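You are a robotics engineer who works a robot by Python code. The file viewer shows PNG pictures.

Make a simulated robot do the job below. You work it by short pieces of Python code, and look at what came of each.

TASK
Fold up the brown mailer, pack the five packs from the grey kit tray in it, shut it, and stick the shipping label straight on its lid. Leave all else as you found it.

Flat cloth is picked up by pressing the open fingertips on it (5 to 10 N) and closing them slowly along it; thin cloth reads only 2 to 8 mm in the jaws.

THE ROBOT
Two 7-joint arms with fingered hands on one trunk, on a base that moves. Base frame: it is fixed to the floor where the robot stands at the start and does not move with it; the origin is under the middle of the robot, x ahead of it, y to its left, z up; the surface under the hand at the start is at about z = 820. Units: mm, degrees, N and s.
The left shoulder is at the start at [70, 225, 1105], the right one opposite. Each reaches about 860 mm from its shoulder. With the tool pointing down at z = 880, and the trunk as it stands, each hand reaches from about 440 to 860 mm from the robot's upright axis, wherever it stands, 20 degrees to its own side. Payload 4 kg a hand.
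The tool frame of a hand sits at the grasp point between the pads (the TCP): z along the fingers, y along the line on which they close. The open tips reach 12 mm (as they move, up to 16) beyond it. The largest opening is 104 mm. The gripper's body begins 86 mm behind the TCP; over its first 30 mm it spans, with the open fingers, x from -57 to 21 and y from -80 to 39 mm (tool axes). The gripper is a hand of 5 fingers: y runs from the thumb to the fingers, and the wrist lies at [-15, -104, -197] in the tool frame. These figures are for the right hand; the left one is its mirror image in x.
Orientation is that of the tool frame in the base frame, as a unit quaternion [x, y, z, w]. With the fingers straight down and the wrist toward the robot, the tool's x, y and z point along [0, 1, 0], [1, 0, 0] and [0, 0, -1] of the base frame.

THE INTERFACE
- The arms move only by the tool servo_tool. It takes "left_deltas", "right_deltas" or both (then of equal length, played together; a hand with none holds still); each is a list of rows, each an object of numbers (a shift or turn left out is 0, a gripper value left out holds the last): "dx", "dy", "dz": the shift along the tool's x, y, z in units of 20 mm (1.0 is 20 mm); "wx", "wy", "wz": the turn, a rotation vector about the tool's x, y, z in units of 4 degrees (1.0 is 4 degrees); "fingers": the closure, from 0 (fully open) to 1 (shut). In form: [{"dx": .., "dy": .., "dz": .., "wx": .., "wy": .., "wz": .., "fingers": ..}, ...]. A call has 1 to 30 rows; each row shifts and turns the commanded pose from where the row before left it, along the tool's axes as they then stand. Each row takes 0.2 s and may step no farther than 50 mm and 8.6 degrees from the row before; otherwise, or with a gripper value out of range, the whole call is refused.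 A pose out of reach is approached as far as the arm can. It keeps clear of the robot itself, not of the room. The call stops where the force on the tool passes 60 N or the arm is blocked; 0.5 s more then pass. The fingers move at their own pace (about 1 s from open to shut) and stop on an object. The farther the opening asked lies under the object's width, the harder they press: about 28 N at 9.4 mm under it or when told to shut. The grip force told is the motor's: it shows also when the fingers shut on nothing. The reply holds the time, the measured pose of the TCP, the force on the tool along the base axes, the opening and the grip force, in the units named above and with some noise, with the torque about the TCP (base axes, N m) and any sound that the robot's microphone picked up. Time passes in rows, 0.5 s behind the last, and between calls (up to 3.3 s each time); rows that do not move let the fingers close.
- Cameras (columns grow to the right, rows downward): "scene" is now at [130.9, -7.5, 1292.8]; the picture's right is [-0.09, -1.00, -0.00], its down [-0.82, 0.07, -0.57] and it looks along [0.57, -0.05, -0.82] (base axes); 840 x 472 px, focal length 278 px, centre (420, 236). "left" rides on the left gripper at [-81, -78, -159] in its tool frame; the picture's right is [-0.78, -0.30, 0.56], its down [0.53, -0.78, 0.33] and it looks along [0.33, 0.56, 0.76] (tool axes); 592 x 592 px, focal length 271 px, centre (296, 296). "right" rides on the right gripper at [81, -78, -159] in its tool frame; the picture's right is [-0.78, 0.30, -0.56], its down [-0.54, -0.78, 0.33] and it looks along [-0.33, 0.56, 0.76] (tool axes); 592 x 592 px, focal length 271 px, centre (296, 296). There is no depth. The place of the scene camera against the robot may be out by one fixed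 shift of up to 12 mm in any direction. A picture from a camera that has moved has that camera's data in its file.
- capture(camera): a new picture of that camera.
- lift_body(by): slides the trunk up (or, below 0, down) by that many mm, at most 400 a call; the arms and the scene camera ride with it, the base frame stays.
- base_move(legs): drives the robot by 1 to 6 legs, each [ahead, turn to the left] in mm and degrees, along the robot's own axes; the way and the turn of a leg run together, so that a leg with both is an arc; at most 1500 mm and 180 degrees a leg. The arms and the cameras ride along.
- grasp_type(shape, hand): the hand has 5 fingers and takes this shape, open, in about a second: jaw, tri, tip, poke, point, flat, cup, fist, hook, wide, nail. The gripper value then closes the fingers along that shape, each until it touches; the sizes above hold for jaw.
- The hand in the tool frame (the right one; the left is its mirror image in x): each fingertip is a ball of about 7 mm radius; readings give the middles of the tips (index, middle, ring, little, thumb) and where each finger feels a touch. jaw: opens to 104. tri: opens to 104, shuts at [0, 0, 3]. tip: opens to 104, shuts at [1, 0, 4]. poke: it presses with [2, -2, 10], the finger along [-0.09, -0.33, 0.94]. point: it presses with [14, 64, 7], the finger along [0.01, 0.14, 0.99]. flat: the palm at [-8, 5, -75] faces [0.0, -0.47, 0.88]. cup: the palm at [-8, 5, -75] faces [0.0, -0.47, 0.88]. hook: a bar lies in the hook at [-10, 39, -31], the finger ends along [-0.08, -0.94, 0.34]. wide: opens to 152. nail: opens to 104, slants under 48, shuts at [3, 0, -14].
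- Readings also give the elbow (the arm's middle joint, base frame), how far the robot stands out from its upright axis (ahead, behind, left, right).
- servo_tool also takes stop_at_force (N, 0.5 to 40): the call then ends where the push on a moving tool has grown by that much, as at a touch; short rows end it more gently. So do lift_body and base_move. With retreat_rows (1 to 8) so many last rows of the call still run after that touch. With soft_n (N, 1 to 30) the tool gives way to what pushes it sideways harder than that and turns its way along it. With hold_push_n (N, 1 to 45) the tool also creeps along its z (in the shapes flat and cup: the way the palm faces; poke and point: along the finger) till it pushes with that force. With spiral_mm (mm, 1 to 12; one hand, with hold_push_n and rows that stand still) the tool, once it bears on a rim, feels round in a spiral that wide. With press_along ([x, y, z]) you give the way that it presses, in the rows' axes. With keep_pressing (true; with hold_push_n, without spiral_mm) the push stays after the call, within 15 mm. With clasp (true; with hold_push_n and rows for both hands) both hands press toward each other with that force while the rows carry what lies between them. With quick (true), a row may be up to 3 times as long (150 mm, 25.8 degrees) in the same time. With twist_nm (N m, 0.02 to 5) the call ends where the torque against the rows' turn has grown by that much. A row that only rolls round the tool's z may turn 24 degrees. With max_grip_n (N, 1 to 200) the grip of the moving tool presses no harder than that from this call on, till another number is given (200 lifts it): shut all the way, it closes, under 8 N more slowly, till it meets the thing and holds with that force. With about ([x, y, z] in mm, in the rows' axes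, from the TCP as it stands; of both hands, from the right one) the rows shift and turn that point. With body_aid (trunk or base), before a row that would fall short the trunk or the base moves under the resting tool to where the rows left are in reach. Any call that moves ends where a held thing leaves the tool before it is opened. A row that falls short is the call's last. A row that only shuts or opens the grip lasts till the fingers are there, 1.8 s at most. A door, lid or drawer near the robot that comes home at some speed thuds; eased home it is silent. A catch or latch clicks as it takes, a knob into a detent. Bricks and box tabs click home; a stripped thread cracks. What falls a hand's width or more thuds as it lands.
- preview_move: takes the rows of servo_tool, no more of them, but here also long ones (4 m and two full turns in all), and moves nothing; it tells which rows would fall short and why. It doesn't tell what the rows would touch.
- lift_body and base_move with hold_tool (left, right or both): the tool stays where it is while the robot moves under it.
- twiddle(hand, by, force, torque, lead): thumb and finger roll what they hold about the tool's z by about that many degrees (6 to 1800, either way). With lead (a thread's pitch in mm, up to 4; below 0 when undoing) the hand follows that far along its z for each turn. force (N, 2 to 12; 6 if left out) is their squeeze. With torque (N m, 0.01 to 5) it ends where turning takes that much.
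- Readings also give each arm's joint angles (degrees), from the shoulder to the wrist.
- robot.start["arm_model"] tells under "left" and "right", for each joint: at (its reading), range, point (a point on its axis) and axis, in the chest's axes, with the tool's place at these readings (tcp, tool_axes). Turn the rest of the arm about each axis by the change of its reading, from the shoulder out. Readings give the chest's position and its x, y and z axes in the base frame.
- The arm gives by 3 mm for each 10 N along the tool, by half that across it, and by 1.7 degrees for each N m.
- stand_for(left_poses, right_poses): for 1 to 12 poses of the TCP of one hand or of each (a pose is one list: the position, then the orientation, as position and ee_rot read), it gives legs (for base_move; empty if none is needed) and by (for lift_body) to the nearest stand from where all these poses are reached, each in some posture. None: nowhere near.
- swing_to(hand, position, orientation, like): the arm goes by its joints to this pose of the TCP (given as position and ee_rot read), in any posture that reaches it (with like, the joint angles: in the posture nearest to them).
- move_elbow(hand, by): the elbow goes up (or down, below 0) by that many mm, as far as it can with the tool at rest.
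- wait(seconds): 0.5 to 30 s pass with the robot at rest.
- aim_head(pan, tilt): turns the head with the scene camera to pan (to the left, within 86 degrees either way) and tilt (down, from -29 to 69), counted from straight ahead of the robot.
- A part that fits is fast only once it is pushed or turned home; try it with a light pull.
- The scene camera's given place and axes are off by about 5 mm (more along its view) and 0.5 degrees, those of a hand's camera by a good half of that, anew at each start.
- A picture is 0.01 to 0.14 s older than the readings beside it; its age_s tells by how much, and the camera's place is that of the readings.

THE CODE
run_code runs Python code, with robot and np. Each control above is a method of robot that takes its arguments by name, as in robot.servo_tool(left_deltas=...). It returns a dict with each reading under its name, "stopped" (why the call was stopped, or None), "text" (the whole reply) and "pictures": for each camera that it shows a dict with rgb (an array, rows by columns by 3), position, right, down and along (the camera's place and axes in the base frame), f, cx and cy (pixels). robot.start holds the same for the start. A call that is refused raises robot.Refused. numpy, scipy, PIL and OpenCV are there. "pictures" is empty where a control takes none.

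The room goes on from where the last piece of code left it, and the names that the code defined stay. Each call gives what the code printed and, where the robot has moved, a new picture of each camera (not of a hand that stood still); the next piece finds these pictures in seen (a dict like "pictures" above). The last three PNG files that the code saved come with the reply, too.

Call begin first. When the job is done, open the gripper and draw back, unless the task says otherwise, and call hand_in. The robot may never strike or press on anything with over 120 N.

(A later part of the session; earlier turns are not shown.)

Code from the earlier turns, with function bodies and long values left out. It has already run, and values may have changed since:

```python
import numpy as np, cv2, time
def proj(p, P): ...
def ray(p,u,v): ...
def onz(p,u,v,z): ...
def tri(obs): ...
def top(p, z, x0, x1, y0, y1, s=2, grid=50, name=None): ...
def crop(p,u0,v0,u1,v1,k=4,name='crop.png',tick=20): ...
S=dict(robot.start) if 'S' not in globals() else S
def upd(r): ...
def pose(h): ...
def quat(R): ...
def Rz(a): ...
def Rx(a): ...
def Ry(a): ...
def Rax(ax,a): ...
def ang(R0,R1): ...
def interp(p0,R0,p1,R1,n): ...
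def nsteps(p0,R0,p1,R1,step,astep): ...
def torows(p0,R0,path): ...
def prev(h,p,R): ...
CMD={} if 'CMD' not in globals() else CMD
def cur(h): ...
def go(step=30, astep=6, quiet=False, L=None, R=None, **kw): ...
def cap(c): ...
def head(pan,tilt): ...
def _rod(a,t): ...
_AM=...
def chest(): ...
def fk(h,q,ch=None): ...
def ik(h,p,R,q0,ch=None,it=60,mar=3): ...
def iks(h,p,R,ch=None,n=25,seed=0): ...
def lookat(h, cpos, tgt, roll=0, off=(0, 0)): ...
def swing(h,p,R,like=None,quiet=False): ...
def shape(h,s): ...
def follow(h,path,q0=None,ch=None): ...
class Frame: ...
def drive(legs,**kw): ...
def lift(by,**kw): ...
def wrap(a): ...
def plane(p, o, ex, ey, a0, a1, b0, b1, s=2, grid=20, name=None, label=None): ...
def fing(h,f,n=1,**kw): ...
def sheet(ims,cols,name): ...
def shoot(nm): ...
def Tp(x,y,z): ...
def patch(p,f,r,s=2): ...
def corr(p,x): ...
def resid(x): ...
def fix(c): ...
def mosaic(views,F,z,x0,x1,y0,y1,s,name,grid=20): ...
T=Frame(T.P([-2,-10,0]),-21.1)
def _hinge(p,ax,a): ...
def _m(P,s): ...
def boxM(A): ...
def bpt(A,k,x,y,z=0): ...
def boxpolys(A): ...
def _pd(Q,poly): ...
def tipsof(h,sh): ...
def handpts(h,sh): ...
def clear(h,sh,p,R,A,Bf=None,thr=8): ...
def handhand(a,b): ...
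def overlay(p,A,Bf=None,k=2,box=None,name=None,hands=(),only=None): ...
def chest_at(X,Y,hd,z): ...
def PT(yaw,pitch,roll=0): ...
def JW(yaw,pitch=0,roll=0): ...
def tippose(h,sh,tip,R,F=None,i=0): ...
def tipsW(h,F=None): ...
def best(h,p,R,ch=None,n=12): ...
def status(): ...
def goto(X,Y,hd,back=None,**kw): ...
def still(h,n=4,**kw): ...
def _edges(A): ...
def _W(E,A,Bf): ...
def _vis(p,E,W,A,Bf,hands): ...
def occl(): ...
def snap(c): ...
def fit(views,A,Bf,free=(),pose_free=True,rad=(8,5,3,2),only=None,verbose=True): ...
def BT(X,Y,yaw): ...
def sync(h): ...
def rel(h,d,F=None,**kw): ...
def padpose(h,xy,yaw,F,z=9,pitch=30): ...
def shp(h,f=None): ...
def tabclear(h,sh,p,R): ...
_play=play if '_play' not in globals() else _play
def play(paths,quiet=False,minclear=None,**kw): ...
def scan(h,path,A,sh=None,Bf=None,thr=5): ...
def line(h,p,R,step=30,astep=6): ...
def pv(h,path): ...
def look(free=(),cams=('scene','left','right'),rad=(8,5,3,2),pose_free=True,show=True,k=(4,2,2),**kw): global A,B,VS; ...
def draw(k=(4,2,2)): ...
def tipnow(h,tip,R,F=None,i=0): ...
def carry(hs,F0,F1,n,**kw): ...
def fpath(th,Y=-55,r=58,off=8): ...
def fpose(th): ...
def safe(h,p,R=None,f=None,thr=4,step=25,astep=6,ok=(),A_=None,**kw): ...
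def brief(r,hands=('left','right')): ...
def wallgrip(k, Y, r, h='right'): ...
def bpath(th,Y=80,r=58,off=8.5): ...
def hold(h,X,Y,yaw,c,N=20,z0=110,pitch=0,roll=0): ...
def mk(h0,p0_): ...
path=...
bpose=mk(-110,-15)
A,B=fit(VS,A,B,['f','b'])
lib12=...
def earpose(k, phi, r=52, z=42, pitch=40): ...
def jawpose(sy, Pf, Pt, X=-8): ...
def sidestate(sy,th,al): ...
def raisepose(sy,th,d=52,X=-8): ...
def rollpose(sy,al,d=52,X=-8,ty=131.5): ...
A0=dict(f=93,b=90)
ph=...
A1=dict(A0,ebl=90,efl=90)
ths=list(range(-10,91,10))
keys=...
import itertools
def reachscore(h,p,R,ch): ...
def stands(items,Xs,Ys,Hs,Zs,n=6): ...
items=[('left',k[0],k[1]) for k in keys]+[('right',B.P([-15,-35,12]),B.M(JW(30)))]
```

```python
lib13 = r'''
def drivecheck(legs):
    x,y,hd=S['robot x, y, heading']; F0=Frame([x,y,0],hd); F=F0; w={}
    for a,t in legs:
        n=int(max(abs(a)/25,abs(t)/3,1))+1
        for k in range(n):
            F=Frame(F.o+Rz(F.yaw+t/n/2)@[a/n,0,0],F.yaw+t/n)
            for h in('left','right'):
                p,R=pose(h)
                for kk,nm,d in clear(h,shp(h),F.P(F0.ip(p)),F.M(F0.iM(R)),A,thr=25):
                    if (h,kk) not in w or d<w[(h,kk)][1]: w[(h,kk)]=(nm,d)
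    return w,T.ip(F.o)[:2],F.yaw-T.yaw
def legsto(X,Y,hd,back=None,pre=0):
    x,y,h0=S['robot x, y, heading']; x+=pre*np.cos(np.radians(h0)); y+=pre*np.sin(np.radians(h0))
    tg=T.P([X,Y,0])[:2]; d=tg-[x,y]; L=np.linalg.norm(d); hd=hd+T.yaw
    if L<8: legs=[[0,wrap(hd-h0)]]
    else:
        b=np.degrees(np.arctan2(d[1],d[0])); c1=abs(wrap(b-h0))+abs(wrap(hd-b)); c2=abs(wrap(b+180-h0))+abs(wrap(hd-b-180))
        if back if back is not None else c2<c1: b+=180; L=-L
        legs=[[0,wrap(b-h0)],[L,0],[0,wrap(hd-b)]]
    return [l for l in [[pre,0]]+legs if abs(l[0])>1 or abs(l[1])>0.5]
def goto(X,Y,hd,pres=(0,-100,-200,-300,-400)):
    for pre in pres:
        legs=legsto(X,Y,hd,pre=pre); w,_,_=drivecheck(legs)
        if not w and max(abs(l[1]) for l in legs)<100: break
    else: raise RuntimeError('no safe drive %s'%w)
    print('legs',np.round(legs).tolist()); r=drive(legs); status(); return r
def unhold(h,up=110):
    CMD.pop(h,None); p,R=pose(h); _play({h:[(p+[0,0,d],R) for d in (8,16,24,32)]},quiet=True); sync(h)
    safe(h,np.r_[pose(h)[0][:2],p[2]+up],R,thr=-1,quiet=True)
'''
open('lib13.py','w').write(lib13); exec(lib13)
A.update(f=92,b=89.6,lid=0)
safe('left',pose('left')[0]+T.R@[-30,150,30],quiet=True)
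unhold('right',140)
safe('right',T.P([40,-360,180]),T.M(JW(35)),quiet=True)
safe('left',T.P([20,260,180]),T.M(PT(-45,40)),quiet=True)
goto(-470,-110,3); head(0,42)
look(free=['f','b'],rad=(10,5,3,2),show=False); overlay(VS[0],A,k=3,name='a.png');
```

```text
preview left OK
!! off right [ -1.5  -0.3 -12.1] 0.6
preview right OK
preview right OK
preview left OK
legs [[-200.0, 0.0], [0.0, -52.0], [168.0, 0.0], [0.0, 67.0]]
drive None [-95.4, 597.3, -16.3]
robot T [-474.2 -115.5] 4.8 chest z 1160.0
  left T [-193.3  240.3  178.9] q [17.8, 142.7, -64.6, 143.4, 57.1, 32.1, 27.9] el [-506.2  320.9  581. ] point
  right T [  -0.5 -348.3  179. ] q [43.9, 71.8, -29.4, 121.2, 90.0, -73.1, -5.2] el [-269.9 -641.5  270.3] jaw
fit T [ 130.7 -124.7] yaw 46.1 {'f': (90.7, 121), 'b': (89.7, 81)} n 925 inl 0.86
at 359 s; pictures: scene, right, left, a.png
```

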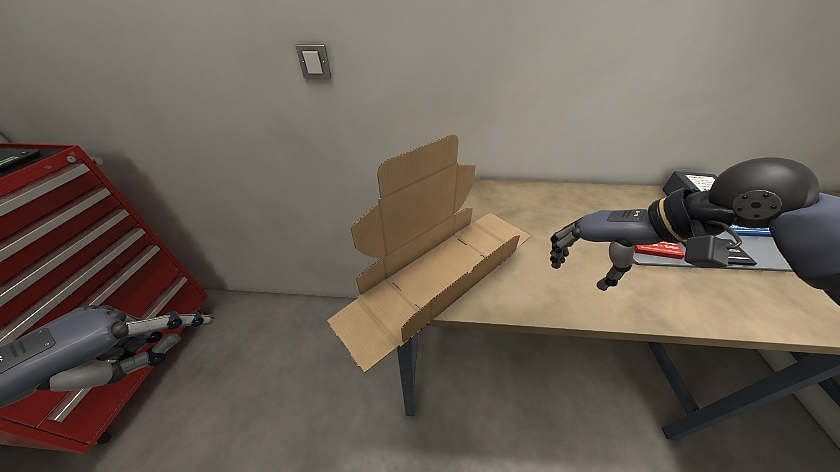

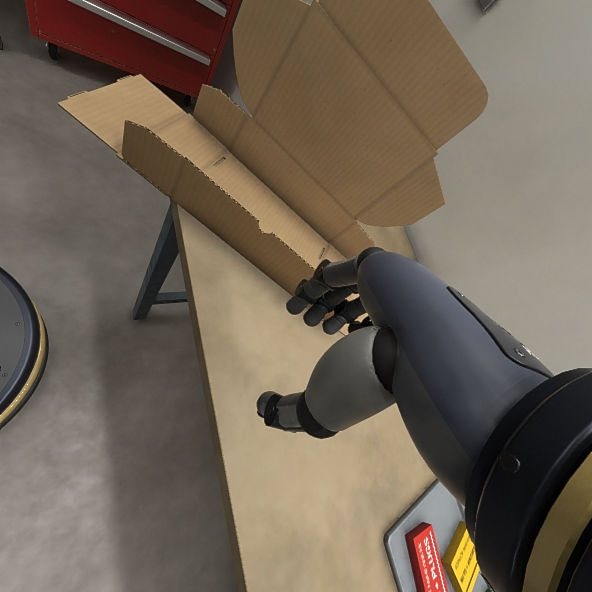

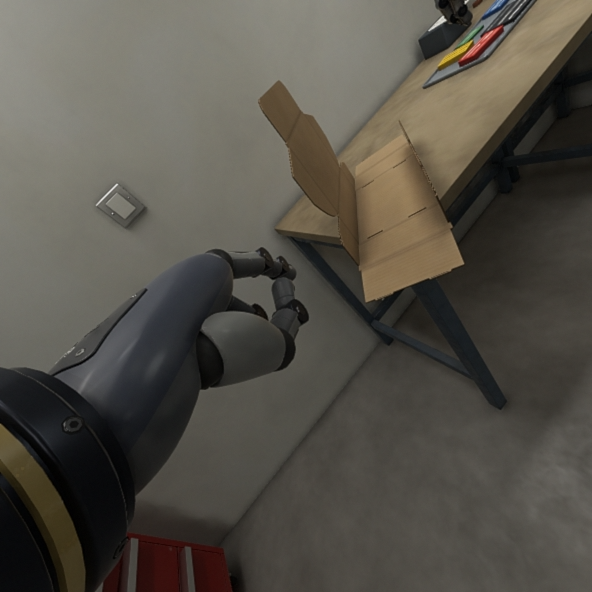

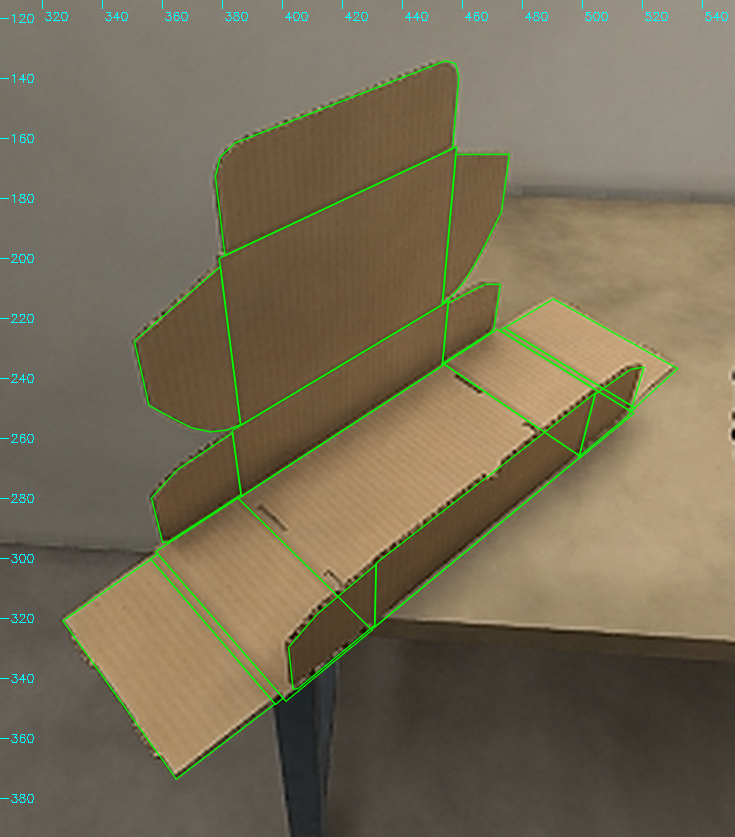

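```python
hold('right',-8,-40,35,0.3,16)
look(free=[],show=False)
ps,Rs=earpose('ebl',-20)
safe('left',ps+B.R@[15,110,40],Rs); sync('left'); safe('left',ps,Rs); status()
ph=list(range(-15,126,5)); path=[earpose('ebl',p) for p in ph]
print(min(handhand(('left','point',*p),('right',shp('right'),*pose('right'))) for p in path))
if pv('left',path):
    play({'left':path[:13]}); still('left',3)
    play({'left':path[13:]}); still('left',3); print(tipsW('left',B)[0])
    A['ebl']=122; look(free=['ebl','b'],rad=(12,8,5,3,2))
```

```text
preview right OK
preview right OK
t=366.7 STOP stopped in row 10 (right hand): the force on the tool changed by as much as was asked; the
  r T=[ 154.  -157.9   14. ] F=[ 0.4 -0.1  1.4] op=73.1 gf=0.0
  right_touch: [-, [-7.9, 43.8, 12.0], -, -, -]
t=368.8
  r T=[ 155.5 -156.9   11.9] F=[-0.3 -0.9 13.7] op=72.0 gf=0.1
  right_still pressing with: 16 | right_touch: [-, [-8.1, 43.1, 12.0], -, -, [4.1, -49.4, 11.2]]
[[ 26.1  -9.6   8.9]
 [ 35.9 -24.6   9.1]
 [ 45.4 -36.8  13.2]
 [ 55.  -49.7  26. ]
 [-42.9 -65.6   9.1]]
fit T [ 130.6 -124.1] yaw 46.2 {} n 691 inl 0.85
preview left OK
t=372.1
  l T=[ 14.4 217.2  57.8] F=[-0.1  0.4 -0.6] op=0.2 gf=0.1
  right_still pressing with: 16 | right_touch: [-, [-7.7, 43.3, 11.4], -, -, [4.2, -50.4, 11.4]]
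preview left left hand would fall short: row 2, 3, 4, 5 (row 2: joint 1, 2 at its end (1 is at the shoulder); short by 5.0 mm and 0.0 degrees; another posture of the arm reaches the last pose; with body_aid the robot looks for a place from which the rows are in reach)
Traceback (most recent call last):
  File "code53", line 5, in <module>
    safe('left',ps+B.R@[15,110,40],Rs); sync('left'); safe('left',ps,Rs); status()
                                                      ~~~~^^^^^^^^^^^^^^
  File "code34", line 9, in safe
    if not pv(h,pa): raise RuntimeError('out of reach')
                     ^^^^^^^^^^^^^^^^^^^^^^^^^^^^^^^^^^
RuntimeError: out of reach
at 373 s; pictures: scene, right, left
```

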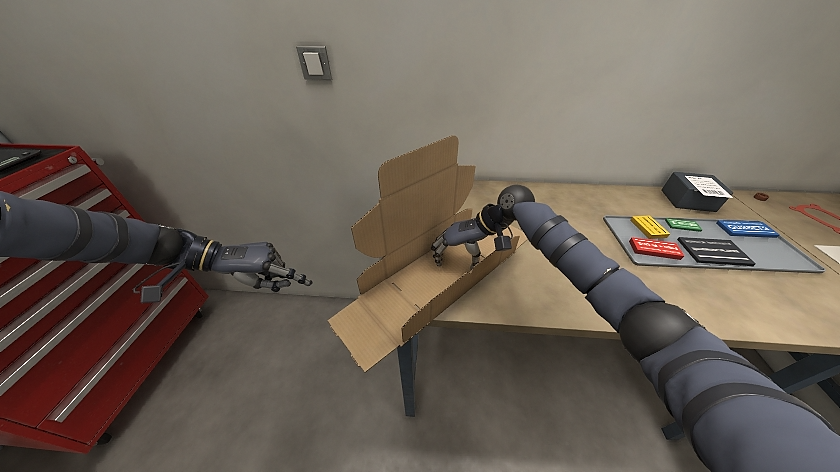

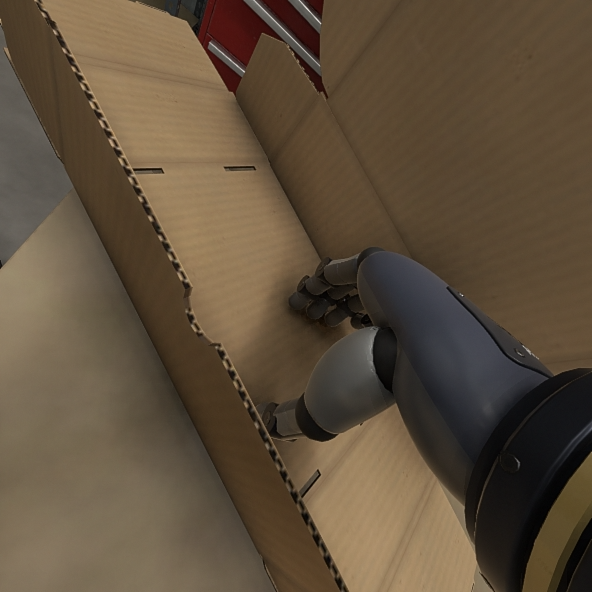

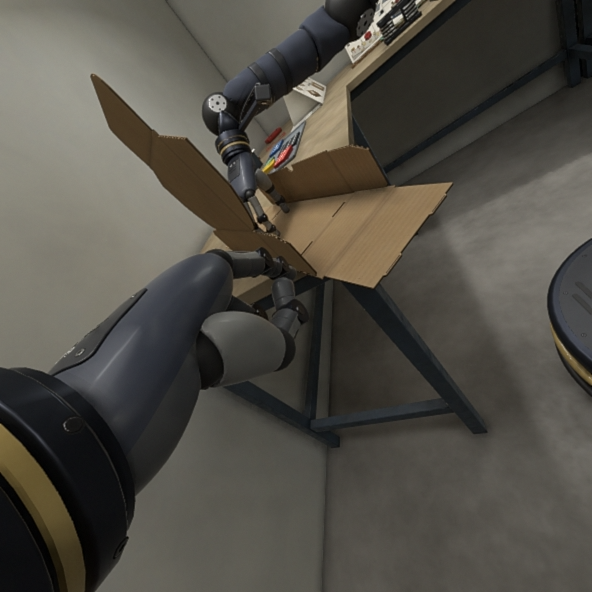

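```python
status()
r=upd(robot.move_elbow(hand='left',by=-250)); CMD.pop('left',None); brief(r,['left']); status()
```

```text
robot T [-474.2 -115.5] 4.7 chest z 1160.7
  left T [ 14.1 217.5  57.7] q [-63.0, 136.3, 8.7, 81.3, 31.1, 60.4, 46.0] el [-220.6  354.3  434.1] point
  right T [ 155.4 -156.4   11.7] q [56.3, 22.0, -49.2, 65.7, 78.0, -72.7, -49.6] el [-111.7 -423.   177.1] jaw
t=374.0
  l T=[ 13.4 217.9  56.5] F=[0.4 0.3 0.4] op=0.2 gf=0.1
  left hand out of reach, approached as far as the arm can: row 1 | right_still pressing with: 16 | right_touch: [-, [-7.9, 41.8, 11.1], -, -, [4.0, -50.1, 10.8]]
robot T [-474.2 -115.5] 4.7 chest z 1159.6
  left T [ 13.4 217.9  56.5] q [-65.8, 128.3, 20.9, 81.4, 16.5, 57.0, 55.4] el [-241.1  382.3  411.6] point
  right T [ 155.2 -156.8   12.2] q [56.2, 22.0, -49.0, 65.9, 78.1, -72.6, -49.5] el [-111.5 -422.5  177.9] jaw
at 374 s; pictures: scene
```

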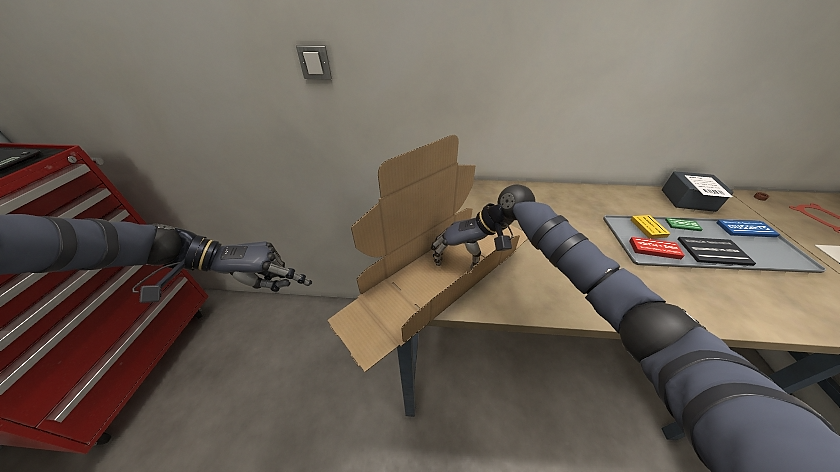

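```python
def normalq(h,p,R):
    sg=1 if h=='left' else -1; cp,cR=chest(); out=[]
    for q0 in ([45,45,-50,95,70,-60,0],[30,35,-50,80,-20,50,30],[30,35,-40,80,100,-50,-60],[30,35,-50,80,20,-50,30],[45,45,-50,95,-100,60,150]):
        q,ep,ea,pts=ik(h,p,R,q0)
        if ep<2 and ea<1 and q[1]<85 and sg*((pts[3]-cp)@cR)[1]>200:
            m=_AM[h]; out.append((round(min((q-m['rng'][:,0]).min(),(m['rng'][:,1]-q).min())),np.round(q).tolist()))
    return sorted(out,reverse=True)
Rs=earpose('ebl',-20)[1]
safe('left',T.P([-110,420,130]),T.M(PT(-50,40)))
tp=T.P([-40,400,110]); o=normalq('left',tp,Rs); print(o)
swing('left',tp,Rs,like=o[0][1]); status()
```

```text
preview left OK
t=376.8
  l T=[-105.6  420.2  129.8] F=[-0.8 -0.3 -0.7] op=0.2 gf=0.0
  right_still pressing with: 16 | right_touch: [-, [-7.5, 42.5, 11.8], -, -, [3.1, -49.7, 10.9]]
[(20, [55.0, 71.0, -54.0, 56.0, -42.0, 95.0, 82.0]), (16, [46.0, 68.0, -38.0, 56.0, 131.0, -99.0, -95.0]), (15, [43.0, 67.0, -31.0, 56.0, -53.0, 100.0, 86.0]), (14, [42.0, 66.0, -29.0, 56.0, 126.0, -101.0, -94.0]), (13, [40.0, 65.0, -24.0, 56.0, 122.0, -102.0, -92.0])]
t=379.4
  l T=[-40.6 400.6 110.5] F=[0.  0.8 0. ] op=0.2 gf=0.0
  right_still pressing with: 16 | right_touch: [-, [-8.2, 43.2, 11.3], -, -, [2.9, -50.5, 10.8]]
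  q [55.5, 71.5, -54.7, 55.8, -41.4, 95.9, 81.8] elbow [224.7, 1058.4, 1098.3]
robot T [-474.2 -115.5] 4.7 chest z 1157.7
  left T [-40.6 400.6 110.5] q [55.5, 71.5, -54.7, 55.8, -41.4, 95.9, 81.8] el [-341.6  429.9  277. ] point
  right T [ 155.  -157.    12.2] q [56.3, 22.2, -49.0, 66.3, 78.1, -72.8, -49.3] el [-111.4 -423.1  176.6] jaw
at 379 s; pictures: scene, left
```

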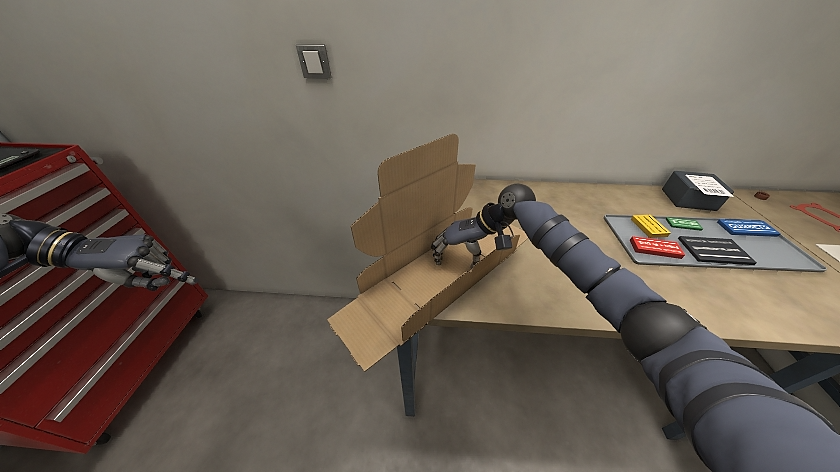

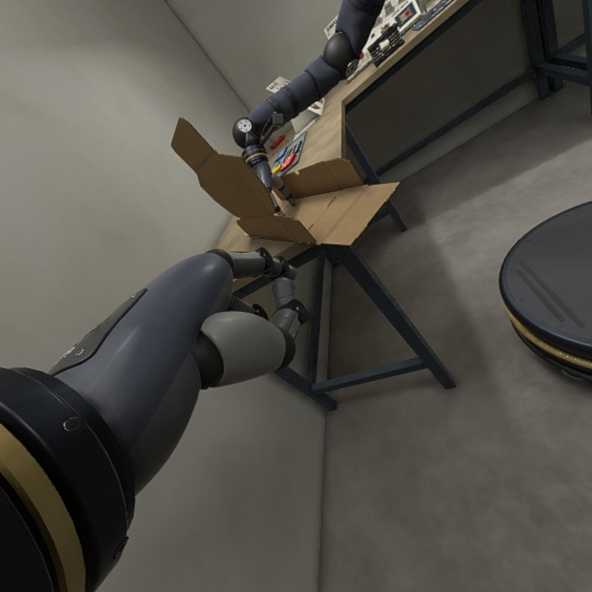

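```python
ps,Rs=earpose('ebl',-20)
safe('left',ps+B.R@[15,90,20],Rs); sync('left'); safe('left',ps,Rs); status()
ph=list(range(-15,126,5)); path=[earpose('ebl',p) for p in ph]
print(min(handhand(('left','point',*p),('right',shp('right'),*pose('right'))) for p in path))
if pv('left',path):
    play({'left':path[:13]}); still('left',3)
    play({'left':path[13:]}); still('left',3); print(tipsW('left',B)[0])
    A['ebl']=122; look(free=['ebl','b'],rad=(12,8,5,3,2),show=False); overlay(VS[2],A,k=2,name='a.png'); status()
```

```text
preview left OK
t=381.9
  l T=[ 29.4 199.3  37.3] F=[-0.2 -0.8  0.1] op=0.2 gf=0.0
  right_still pressing with: 16 | right_touch: [-, [-8.1, 43.2, 11.6], -, -, [3.8, -50.4, 10.9]]
preview left OK
t=383.8
  l T=[ 81.9 129.3  16.8] F=[ 0.7  0.8 -0.3] op=0.2 gf=0.0
  right_still pressing with: 16 | right_touch: [-, [-8.3, 41.4, 10.8], -, -, [2.7, -50.8, 11.0]]
robot T [-474.3 -115.5] 4.7 chest z 1157.7
  left T [ 81.9 129.3  16.8] q [54.2, 47.8, -62.3, 72.4, -54.1, 60.8, 100.0] el [-245.1  359.9  207.8] point
  right T [ 155.2 -156.6   12.2] q [56.3, 22.1, -49.0, 66.1, 78.1, -72.7, -49.4] el [-111.4 -423.1  176.6] jaw
(84, 'indexT', 'index1')
preview left OK
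t=386.9
  l T=[29.3 84.  16.5] F=[-0.2  1.2 -1.6] op=96.2 gf=0.0
  left_touch: [[-18.4, 66.5, 4.8], -, -, -, -] | right_still pressing with: 16 | right_touch: [-, [-7.5, 42.6, 11.0], -, -, [3.2, -50.5, 10.7]]
t=388.0
  l T=[29.3 83.5 16.9] F=[-0.   1.1 -0.3] op=0.0 gf=0.0
  left_touch: [[-17.9, 68.9, 5.0], -, -, -, -] | right_still pressing with: 16 | right_touch: [-, [-7.8, 41.4, 11.4], -, -, [2.6, -50.1, 11.2]]
t=391.8
  l T=[40.4 10.3 16.7] F=[-1.   0.8 -0.3] op=96.0 gf=0.0
  left_touch: [[-10.8, 66.4, 4.8], -, -, -, -] | right_still pressing with: 16 | right_touch: [[9.4, 46.3, 11.2], [-8.4, 42.3, 10.7], -, -, [4.6, -49.7, 11.6]]
t=392.7
  l T=[40.5 10.5 16.5] F=[-1.1  0.2  0.1] op=0.0 gf=0.0
  left_touch: [[-10.4, 69.3, 4.8], -, -, -, -] | right_still pressing with: 16 | right_touch: [[9.7, 46.3, 10.7], [-7.6, 41.9, 10.8], -, -, [3.7, -49.4, 10.9]]
[31.9 98.4 40.3]
fit T [ 131.  -123.7] yaw 46.2 {'ebl': (117.8, 36), 'b': (86.5, 11)} n 481 inl 0.85
robot T [-474.2 -115.5] 4.7 chest z 1160.0
  left T [40.5 10.5 16.5] q [11.4, 22.3, -21.6, 115.6, -145.4, 57.3, 172.4] el [-352.8  238.3   41.3] point
  right T [ 155.3 -156.5   12.1] q [56.2, 21.9, -49.0, 65.7, 78.0, -72.5, -49.7] el [-108.8 -425.1  176.2] jaw
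at 393 s; pictures: scene, left, a.png
```

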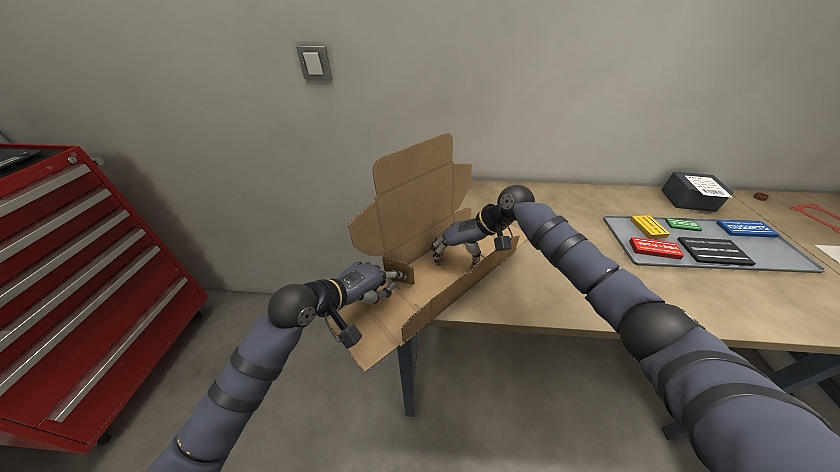

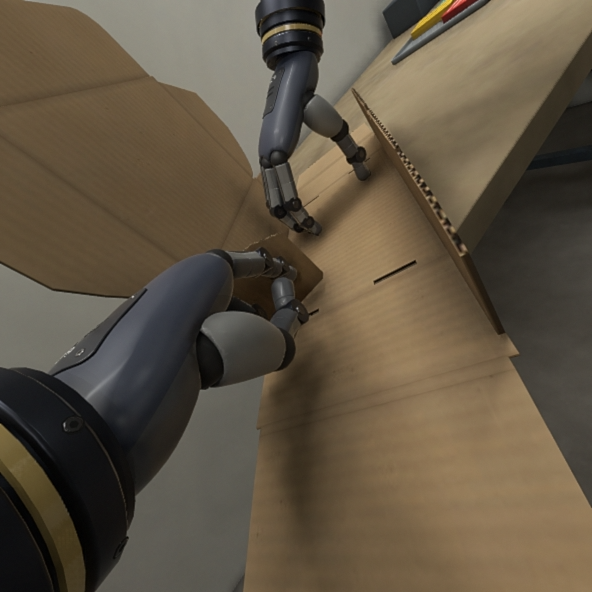

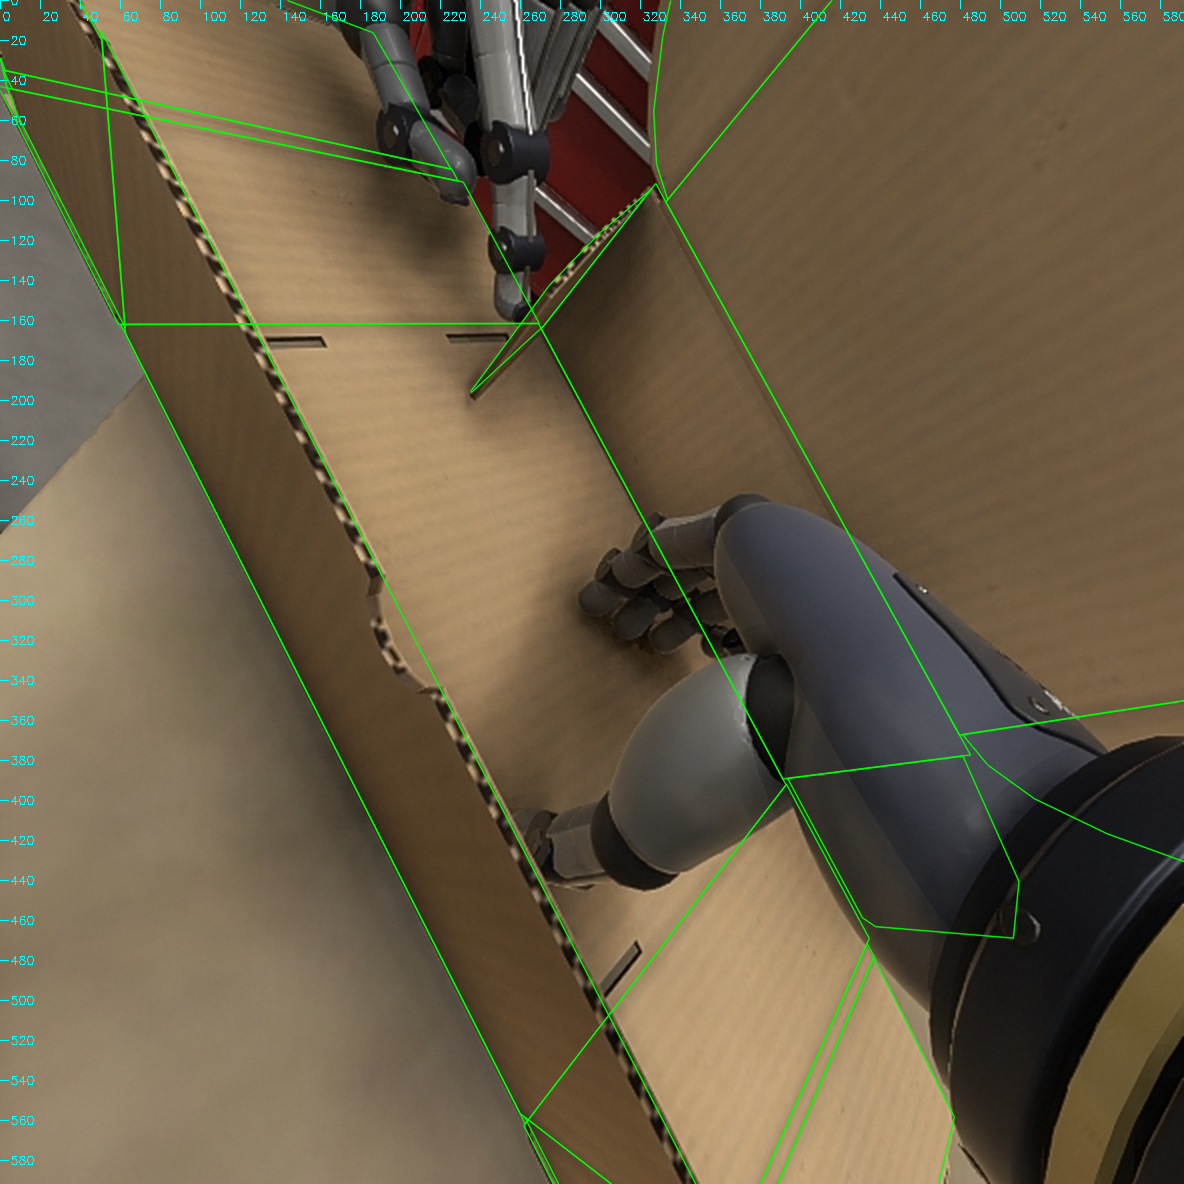

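```python
rel('left',[0,70,10],F=B,step=8)
A['ebl']=88; look(free=['ebl','b','f'],rad=(16,10,5,3,2),show=False); overlay(VS[2],A,k=2,name='a.png'); status()
```

```text
t=394.8
  l T=[-10.4  58.2  25.2] F=[-0.  -0.2 -0.4] op=0.0 gf=0.0
  right_still pressing with: 16 | right_touch: [[10.0, 45.2, 11.6], [-7.7, 42.5, 11.1], -, -, [2.7, -50.0, 11.0]]
fit T [ 130.2 -123.5] yaw 46.2 {'ebl': (80.8, 43), 'b': (83.6, 18), 'f': (91.1, 133)} n 587 inl 0.88
robot T [-474.2 -115.5] 4.7 chest z 1159.7
  left T [-10.4  58.2  25.2] q [-0.6, 16.4, -4.0, 125.2, -139.0, 66.8, 158.1] el [-413.7  208.7   21. ] point
  right T [ 155.1 -156.7   12.2] q [56.2, 22.0, -49.0, 66.0, 78.0, -72.5, -49.6] el [-108.8 -425.1  176.2] jaw
at 395 s; pictures: scene, left, a.png
```

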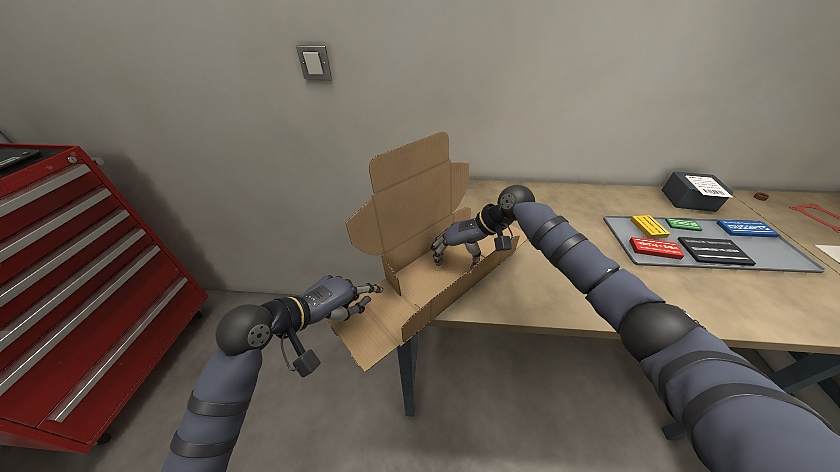

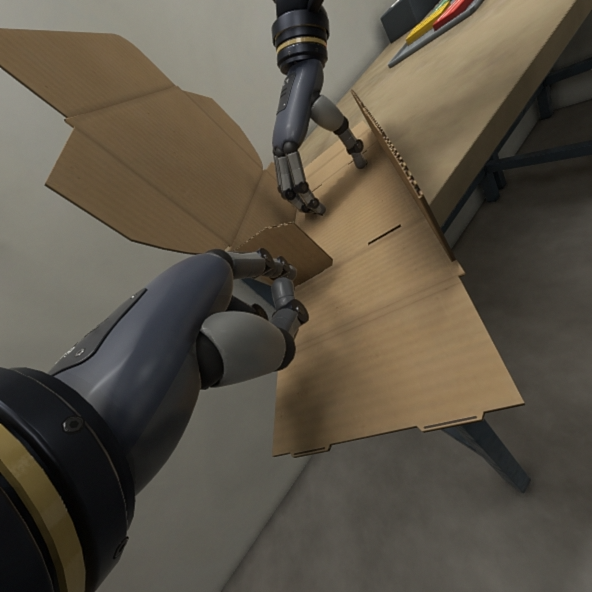

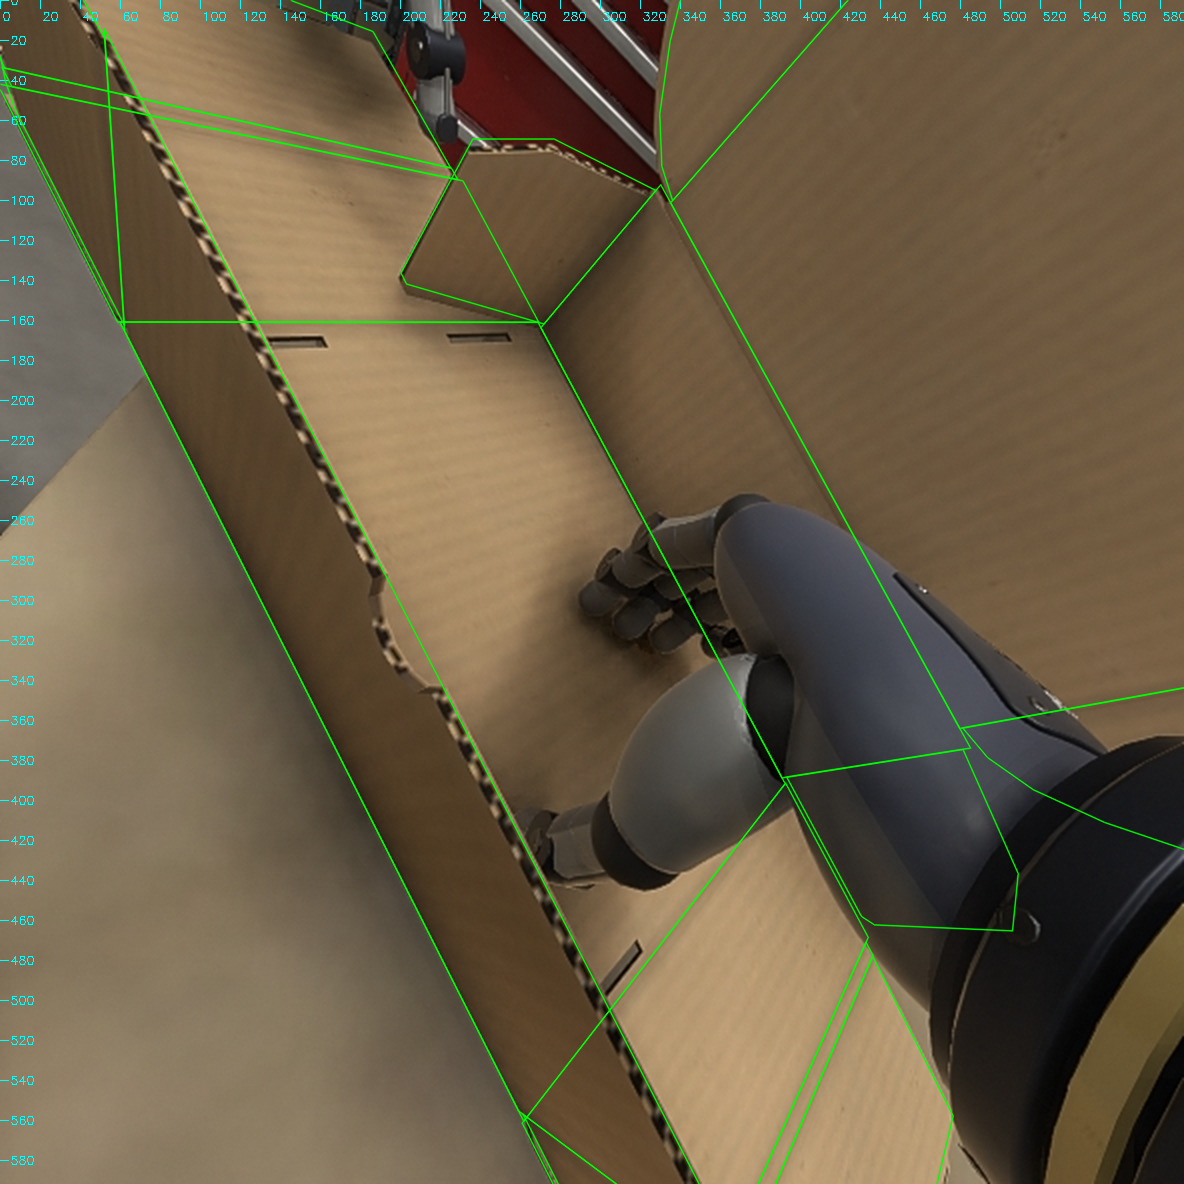

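```python
safe('left',T.P([-60,300,120]),T.M(PT(-50,45)))
tp,tR=T.P([-40,300,130]),T.M(PT(-45,55)); o=[a for a in normalq('left',tp,tR) if a[1][5]<0 and abs(a[1][6])<120]; print(o)
swing('left',tp,tR,like=o[0][1])
ps,Rs=earpose('ebl',60)
safe('left',ps+B.R@[0,50,10],Rs); sync('left'); safe('left',ps,Rs)
path=[earpose('ebl',p) for p in range(65,136,5)]
if pv('left',path):
    play({'left':path}); still('left',4)
    A['ebl']=128; look(free=['ebl','b'],rad=(12,8,5,3,2),show=False)
    rel('left',[0,80,10],F=B,step=8)
    A['ebl']=90; look(free=['ebl','b','f'],rad=(16,10,5,3,2),show=False); overlay(VS[2],A,k=2,name='a.png'); status()
```

```text
preview left OK
t=397.5
  l T=[-61.9 298.2 119.7] F=[0.1 0.1 0.7] op=0.0 gf=0.0
  right_still pressing with: 16 | right_touch: [-, [-8.1, 42.1, 11.0], -, -, [3.3, -49.8, 11.5]]
[]
Traceback (most recent call last):
  File "code58", line 4, in <module>
    swing('left',tp,tR,like=o[0][1])
                            ~^^^
IndexError: list index out of range
at 397 s; pictures: scene, left
```

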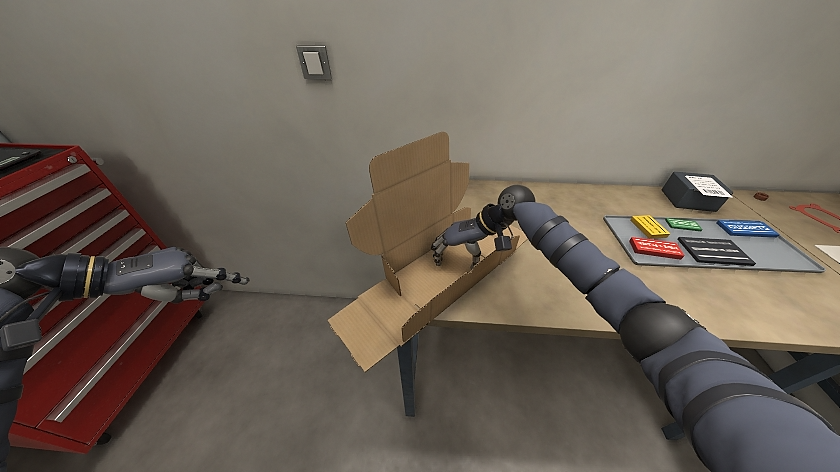

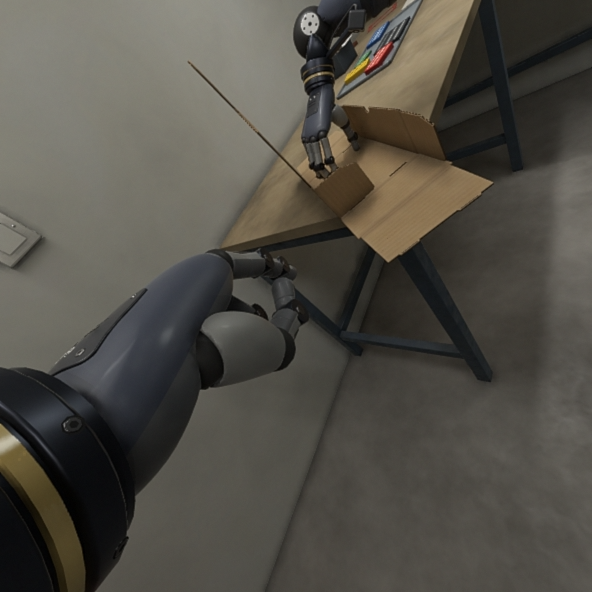

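```python
status()
for tp_,tR_ in((tp,tR),(T.P([-20,280,100]),T.M(JW(-30)))):
    for a in iks('left',tp_,tR_,n=30)[:8]: print(round(a[0]),np.round(a[1]),T.ip(a[2][3]))
    print()
```

```text
robot T [-474.2 -115.5] 4.7 chest z 1159.7
  left T [-61.9 298.2 119.7] q [3.8, 46.2, 26.4, 105.3, -87.0, 90.3, 132.4] el [-405.5  359.2  118.2] point
  right T [ 155.  -156.8   12.2] q [56.1, 22.1, -49.0, 66.0, 78.0, -72.5, -49.6] el [-112.9 -423.9  177.2] jaw
38 [ 21.  88. -25. 106. 117. -52. -44.] [-427.1  443.6  328.3]
38 [ 100.   89. -105.  106.  118.  -51.  -45.] [-426.5  443.8  337.5]
38 [  5.  70.   6. 106. 100. -70. -37.] [-418.9  426.1  232. ]
38 [  3.  77.   3. 106. 105. -64. -39.] [-425.3  435.6  265.3]
37 [ 89.  89. -94. 106. -62.  51. 135.] [-426.5  443.8  336.7]
36 [ 16.  88. -19. 106. -64.  53. 136.] [-427.3  443.5  325.7]
36 [-30.  92.  25. 106. 120. -49. -46.] [-425.9  443.7  344.6]
24 [ 13.  51.  16. 106. -95.  91. 143.] [-379.8  377.4  144.7]

34 [ 18.  71. -13. 110.  82. -65. -12.] [-396.8  427.4  239.2]
34 [ 25.  77. -24. 110.  86. -59. -11.] [-399.   436.   271.8]
24 [-29. 123.  -1. 110. -41.  17. 142.] [-344.2  398.3  485.7]
20 [ 17.  42.  11. 110.  64. -95. -21.] [-353.4  344.7  113.3]
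20 [ 17.  42.  11. 110.  64. -95. -21.] [-352.5  343.3  112.1]
18 [ 17.  40.  12. 110.  62. -97. -22.] [-346.8  334.2  105. ]
13 [  19.   34.   16.  110.   58. -102.  -25.] [-332.1  311.2   90.2]
11 [ 125.   82. -136.  111.   98.  -41.  -12.] [-391.4  441.4  361.8]
at 397 s; pictures: none, as the robot has not moved
```

```python
swing('left',T.P([-20,280,100]),T.M(JW(-30)),like=[25,70,-24,110,86,-62,-11])
ps,Rs=earpose('ebl',60)
safe('left',ps+B.R@[0,50,10],Rs); sync('left'); safe('left',ps,Rs)
path=[earpose('ebl',p) for p in range(65,136,5)]
if pv('left',path):
    play({'left':path}); still('left',4)
    A['ebl']=128; look(free=['ebl','b'],rad=(12,8,5,3,2),show=False)
    rel('left',[0,80,10],F=B,step=8)
    A['ebl']=90; look(free=['ebl','b','f'],rad=(16,10,5,3,2),show=False); overlay(VS[2],A,k=2,name='a.png'); status()
```

```text
t=401.8
  l T=[-21.7 280.  100.2] F=[-1.6 -0.9  0.3] op=0.0 gf=0.0
  right_still pressing with: 16 | right_touch: [-, [-8.0, 42.3, 11.3], -, -, [3.3, -50.1, 10.5]]
  q [23.5, 76.7, -22.5, 110.8, 85.5, -59.3, -10.8] elbow [177.2, 1083.7, 1092.3]
preview left OK
t=404.0
  l T=[-10.7 101.6  27.7] F=[-0.4  0.1  0.2] op=0.0 gf=0.1
  right_still pressing with: 16 | right_touch: [-, [-8.1, 42.5, 11.5], -, -, [2.6, -50.7, 10.8]]
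preview left OK
t=406.0
  l T=[23.2 70.1 18.6] F=[-0.4 -0.3  0.3] op=0.0 gf=0.0
  right_still pressing with: 16 | right_touch: [[10.3, 45.7, 11.2], [-8.3, 42.1, 10.9], -, -, [3.4, -49.5, 10.9]]
preview left OK
t=409.4
  l T=[48.5 11.2 18.1] F=[-1.6 -0.1  0.7] op=95.7 gf=0.0
  left_touch: [[-9.9, 69.3, 4.5], -, -, -, -] | right_still pressing with: 16 | right_touch: [[9.0, 45.6, 10.5], [-7.9, 42.0, 10.9], -, -, [3.5, -49.7, 10.5]]
t=410.5
  l T=[50.  10.4 18.5] F=[-0.6  0.5  0.1] op=0.0 gf=0.0
  left_touch: [[-11.2, 69.5, 5.6], -, -, -, -] | right_still pressing with: 16 | right_touch: [[10.0, 45.9, 10.9], [-7.9, 41.5, 11.2], -, -, [3.0, -50.6, 11.2]]
fit T [ 131.2 -124.3] yaw 46.2 {'ebl': (127.7, 33), 'b': (81.0, 11)} n 515 inl 0.84
t=413.1
  l T=[-8.4 65.4 27.5] F=[0.  0.5 0.1] op=0.0 gf=0.2
  right_still pressing with: 16 | right_touch: [[10.0, 45.6, 11.0], [-7.8, 42.1, 11.1], -, -, [2.5, -49.3, 11.3]]
fit T [ 130.8 -123.9] yaw 46.2 {'ebl': (90.3, 43), 'b': (81.0, 13), 'f': (90.9, 136)} n 594 inl 0.84
robot T [-474.2 -115.5] 4.7 chest z 1159.3
  left T [-8.4 65.4 27.5] q [8.0, 45.4, -24.8, 124.7, 42.0, -46.0, 4.6] el [-390.1  346.8  103.2] point
  right T [ 155.  -156.7   12.2] q [56.2, 22.1, -49.0, 66.1, 78.0, -72.6, -49.4] el [-112.9 -424.   177.1] jaw
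at 413 s; pictures: scene, left, a.png
```

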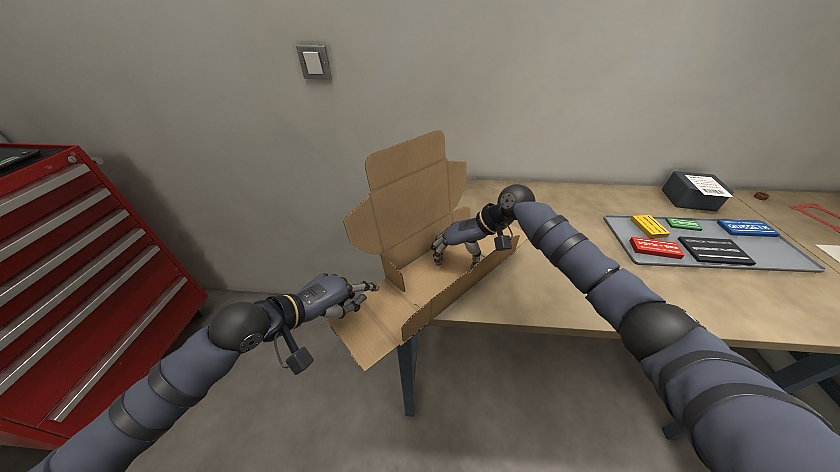

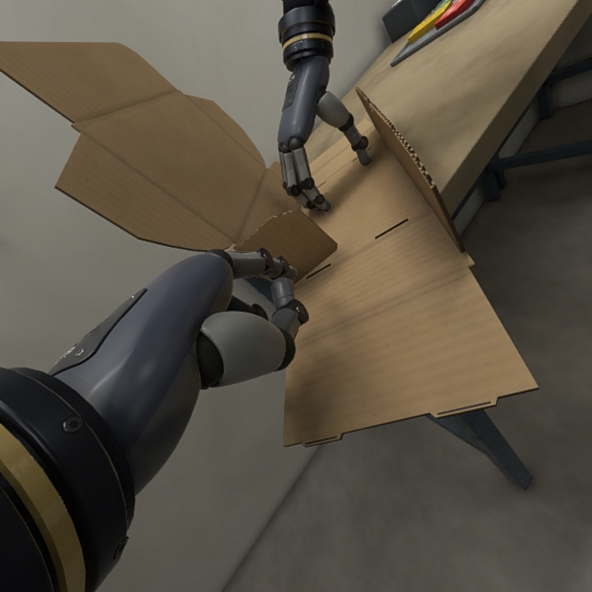

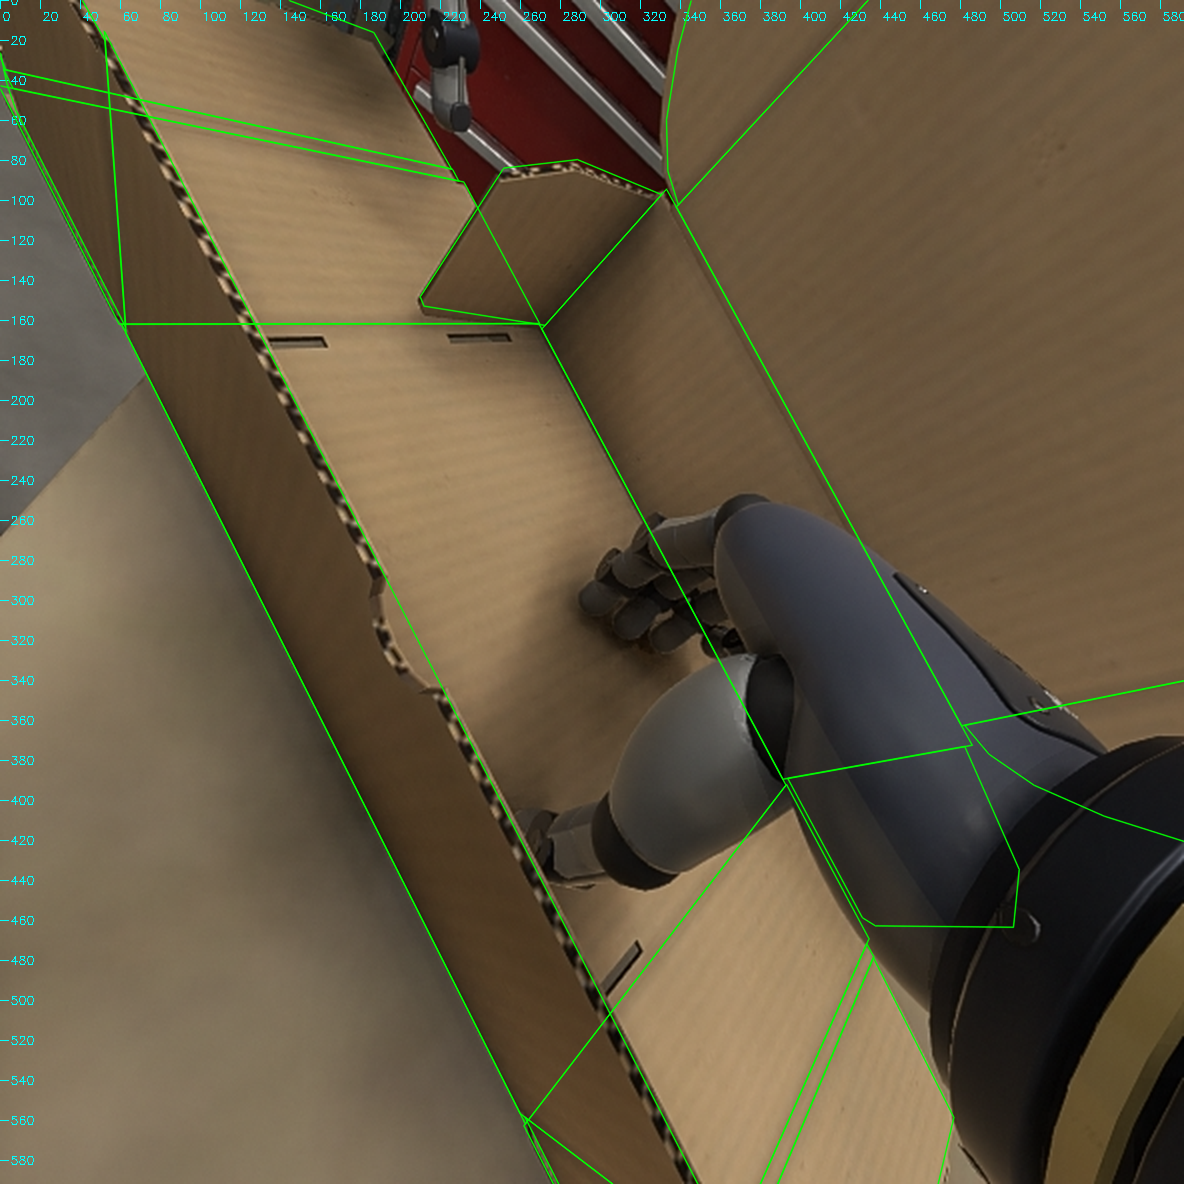

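```python
def earpose(k,phi,r=52,z=42,pitch=None,hds=None):
    sx=1 if k[1]=='b' else -1; sy=1 if k[2]=='l' else -1; t=np.radians(phi); off=8.5
    tip=np.array([sx*(79.5-r*np.sin(t)+off*np.cos(t)),sy*(119.5+r*np.cos(t)+off*np.sin(t)),z])
    hds=hds or ([-122,-80] if sx>0 else [-65,-95]); hd=np.interp(phi,[0,125],hds)
    if pitch is None: pitch=40 if sx>0 else np.interp(phi,[0,90],[62,45])
    return tippose('left' if sy>0 else 'right','point',tip,PT(hd*sy,pitch))
ph=list(range(-15,136,5)); path=[earpose('efl',p) for p in ph]
print(scan('left',path,[dict(A,efl=max(p,0)) for p in ph],'point',thr=8), min(handhand(('left','point',*p),('right',shp('right'),*pose('right'))) for p in path))
ps,Rs=earpose('efl',-20)
way=line('left',cur('left')[0]+[0,0,90],None)
pv('left',way+interp(*way[-1],ps+[0,0,90],Rs,6)+[(ps,Rs)]+path)
```

```text
{'efl': ('index2', 0, 3)} (99, 'indexT', 'index1')
preview left OK
at 413 s; pictures: scene
```

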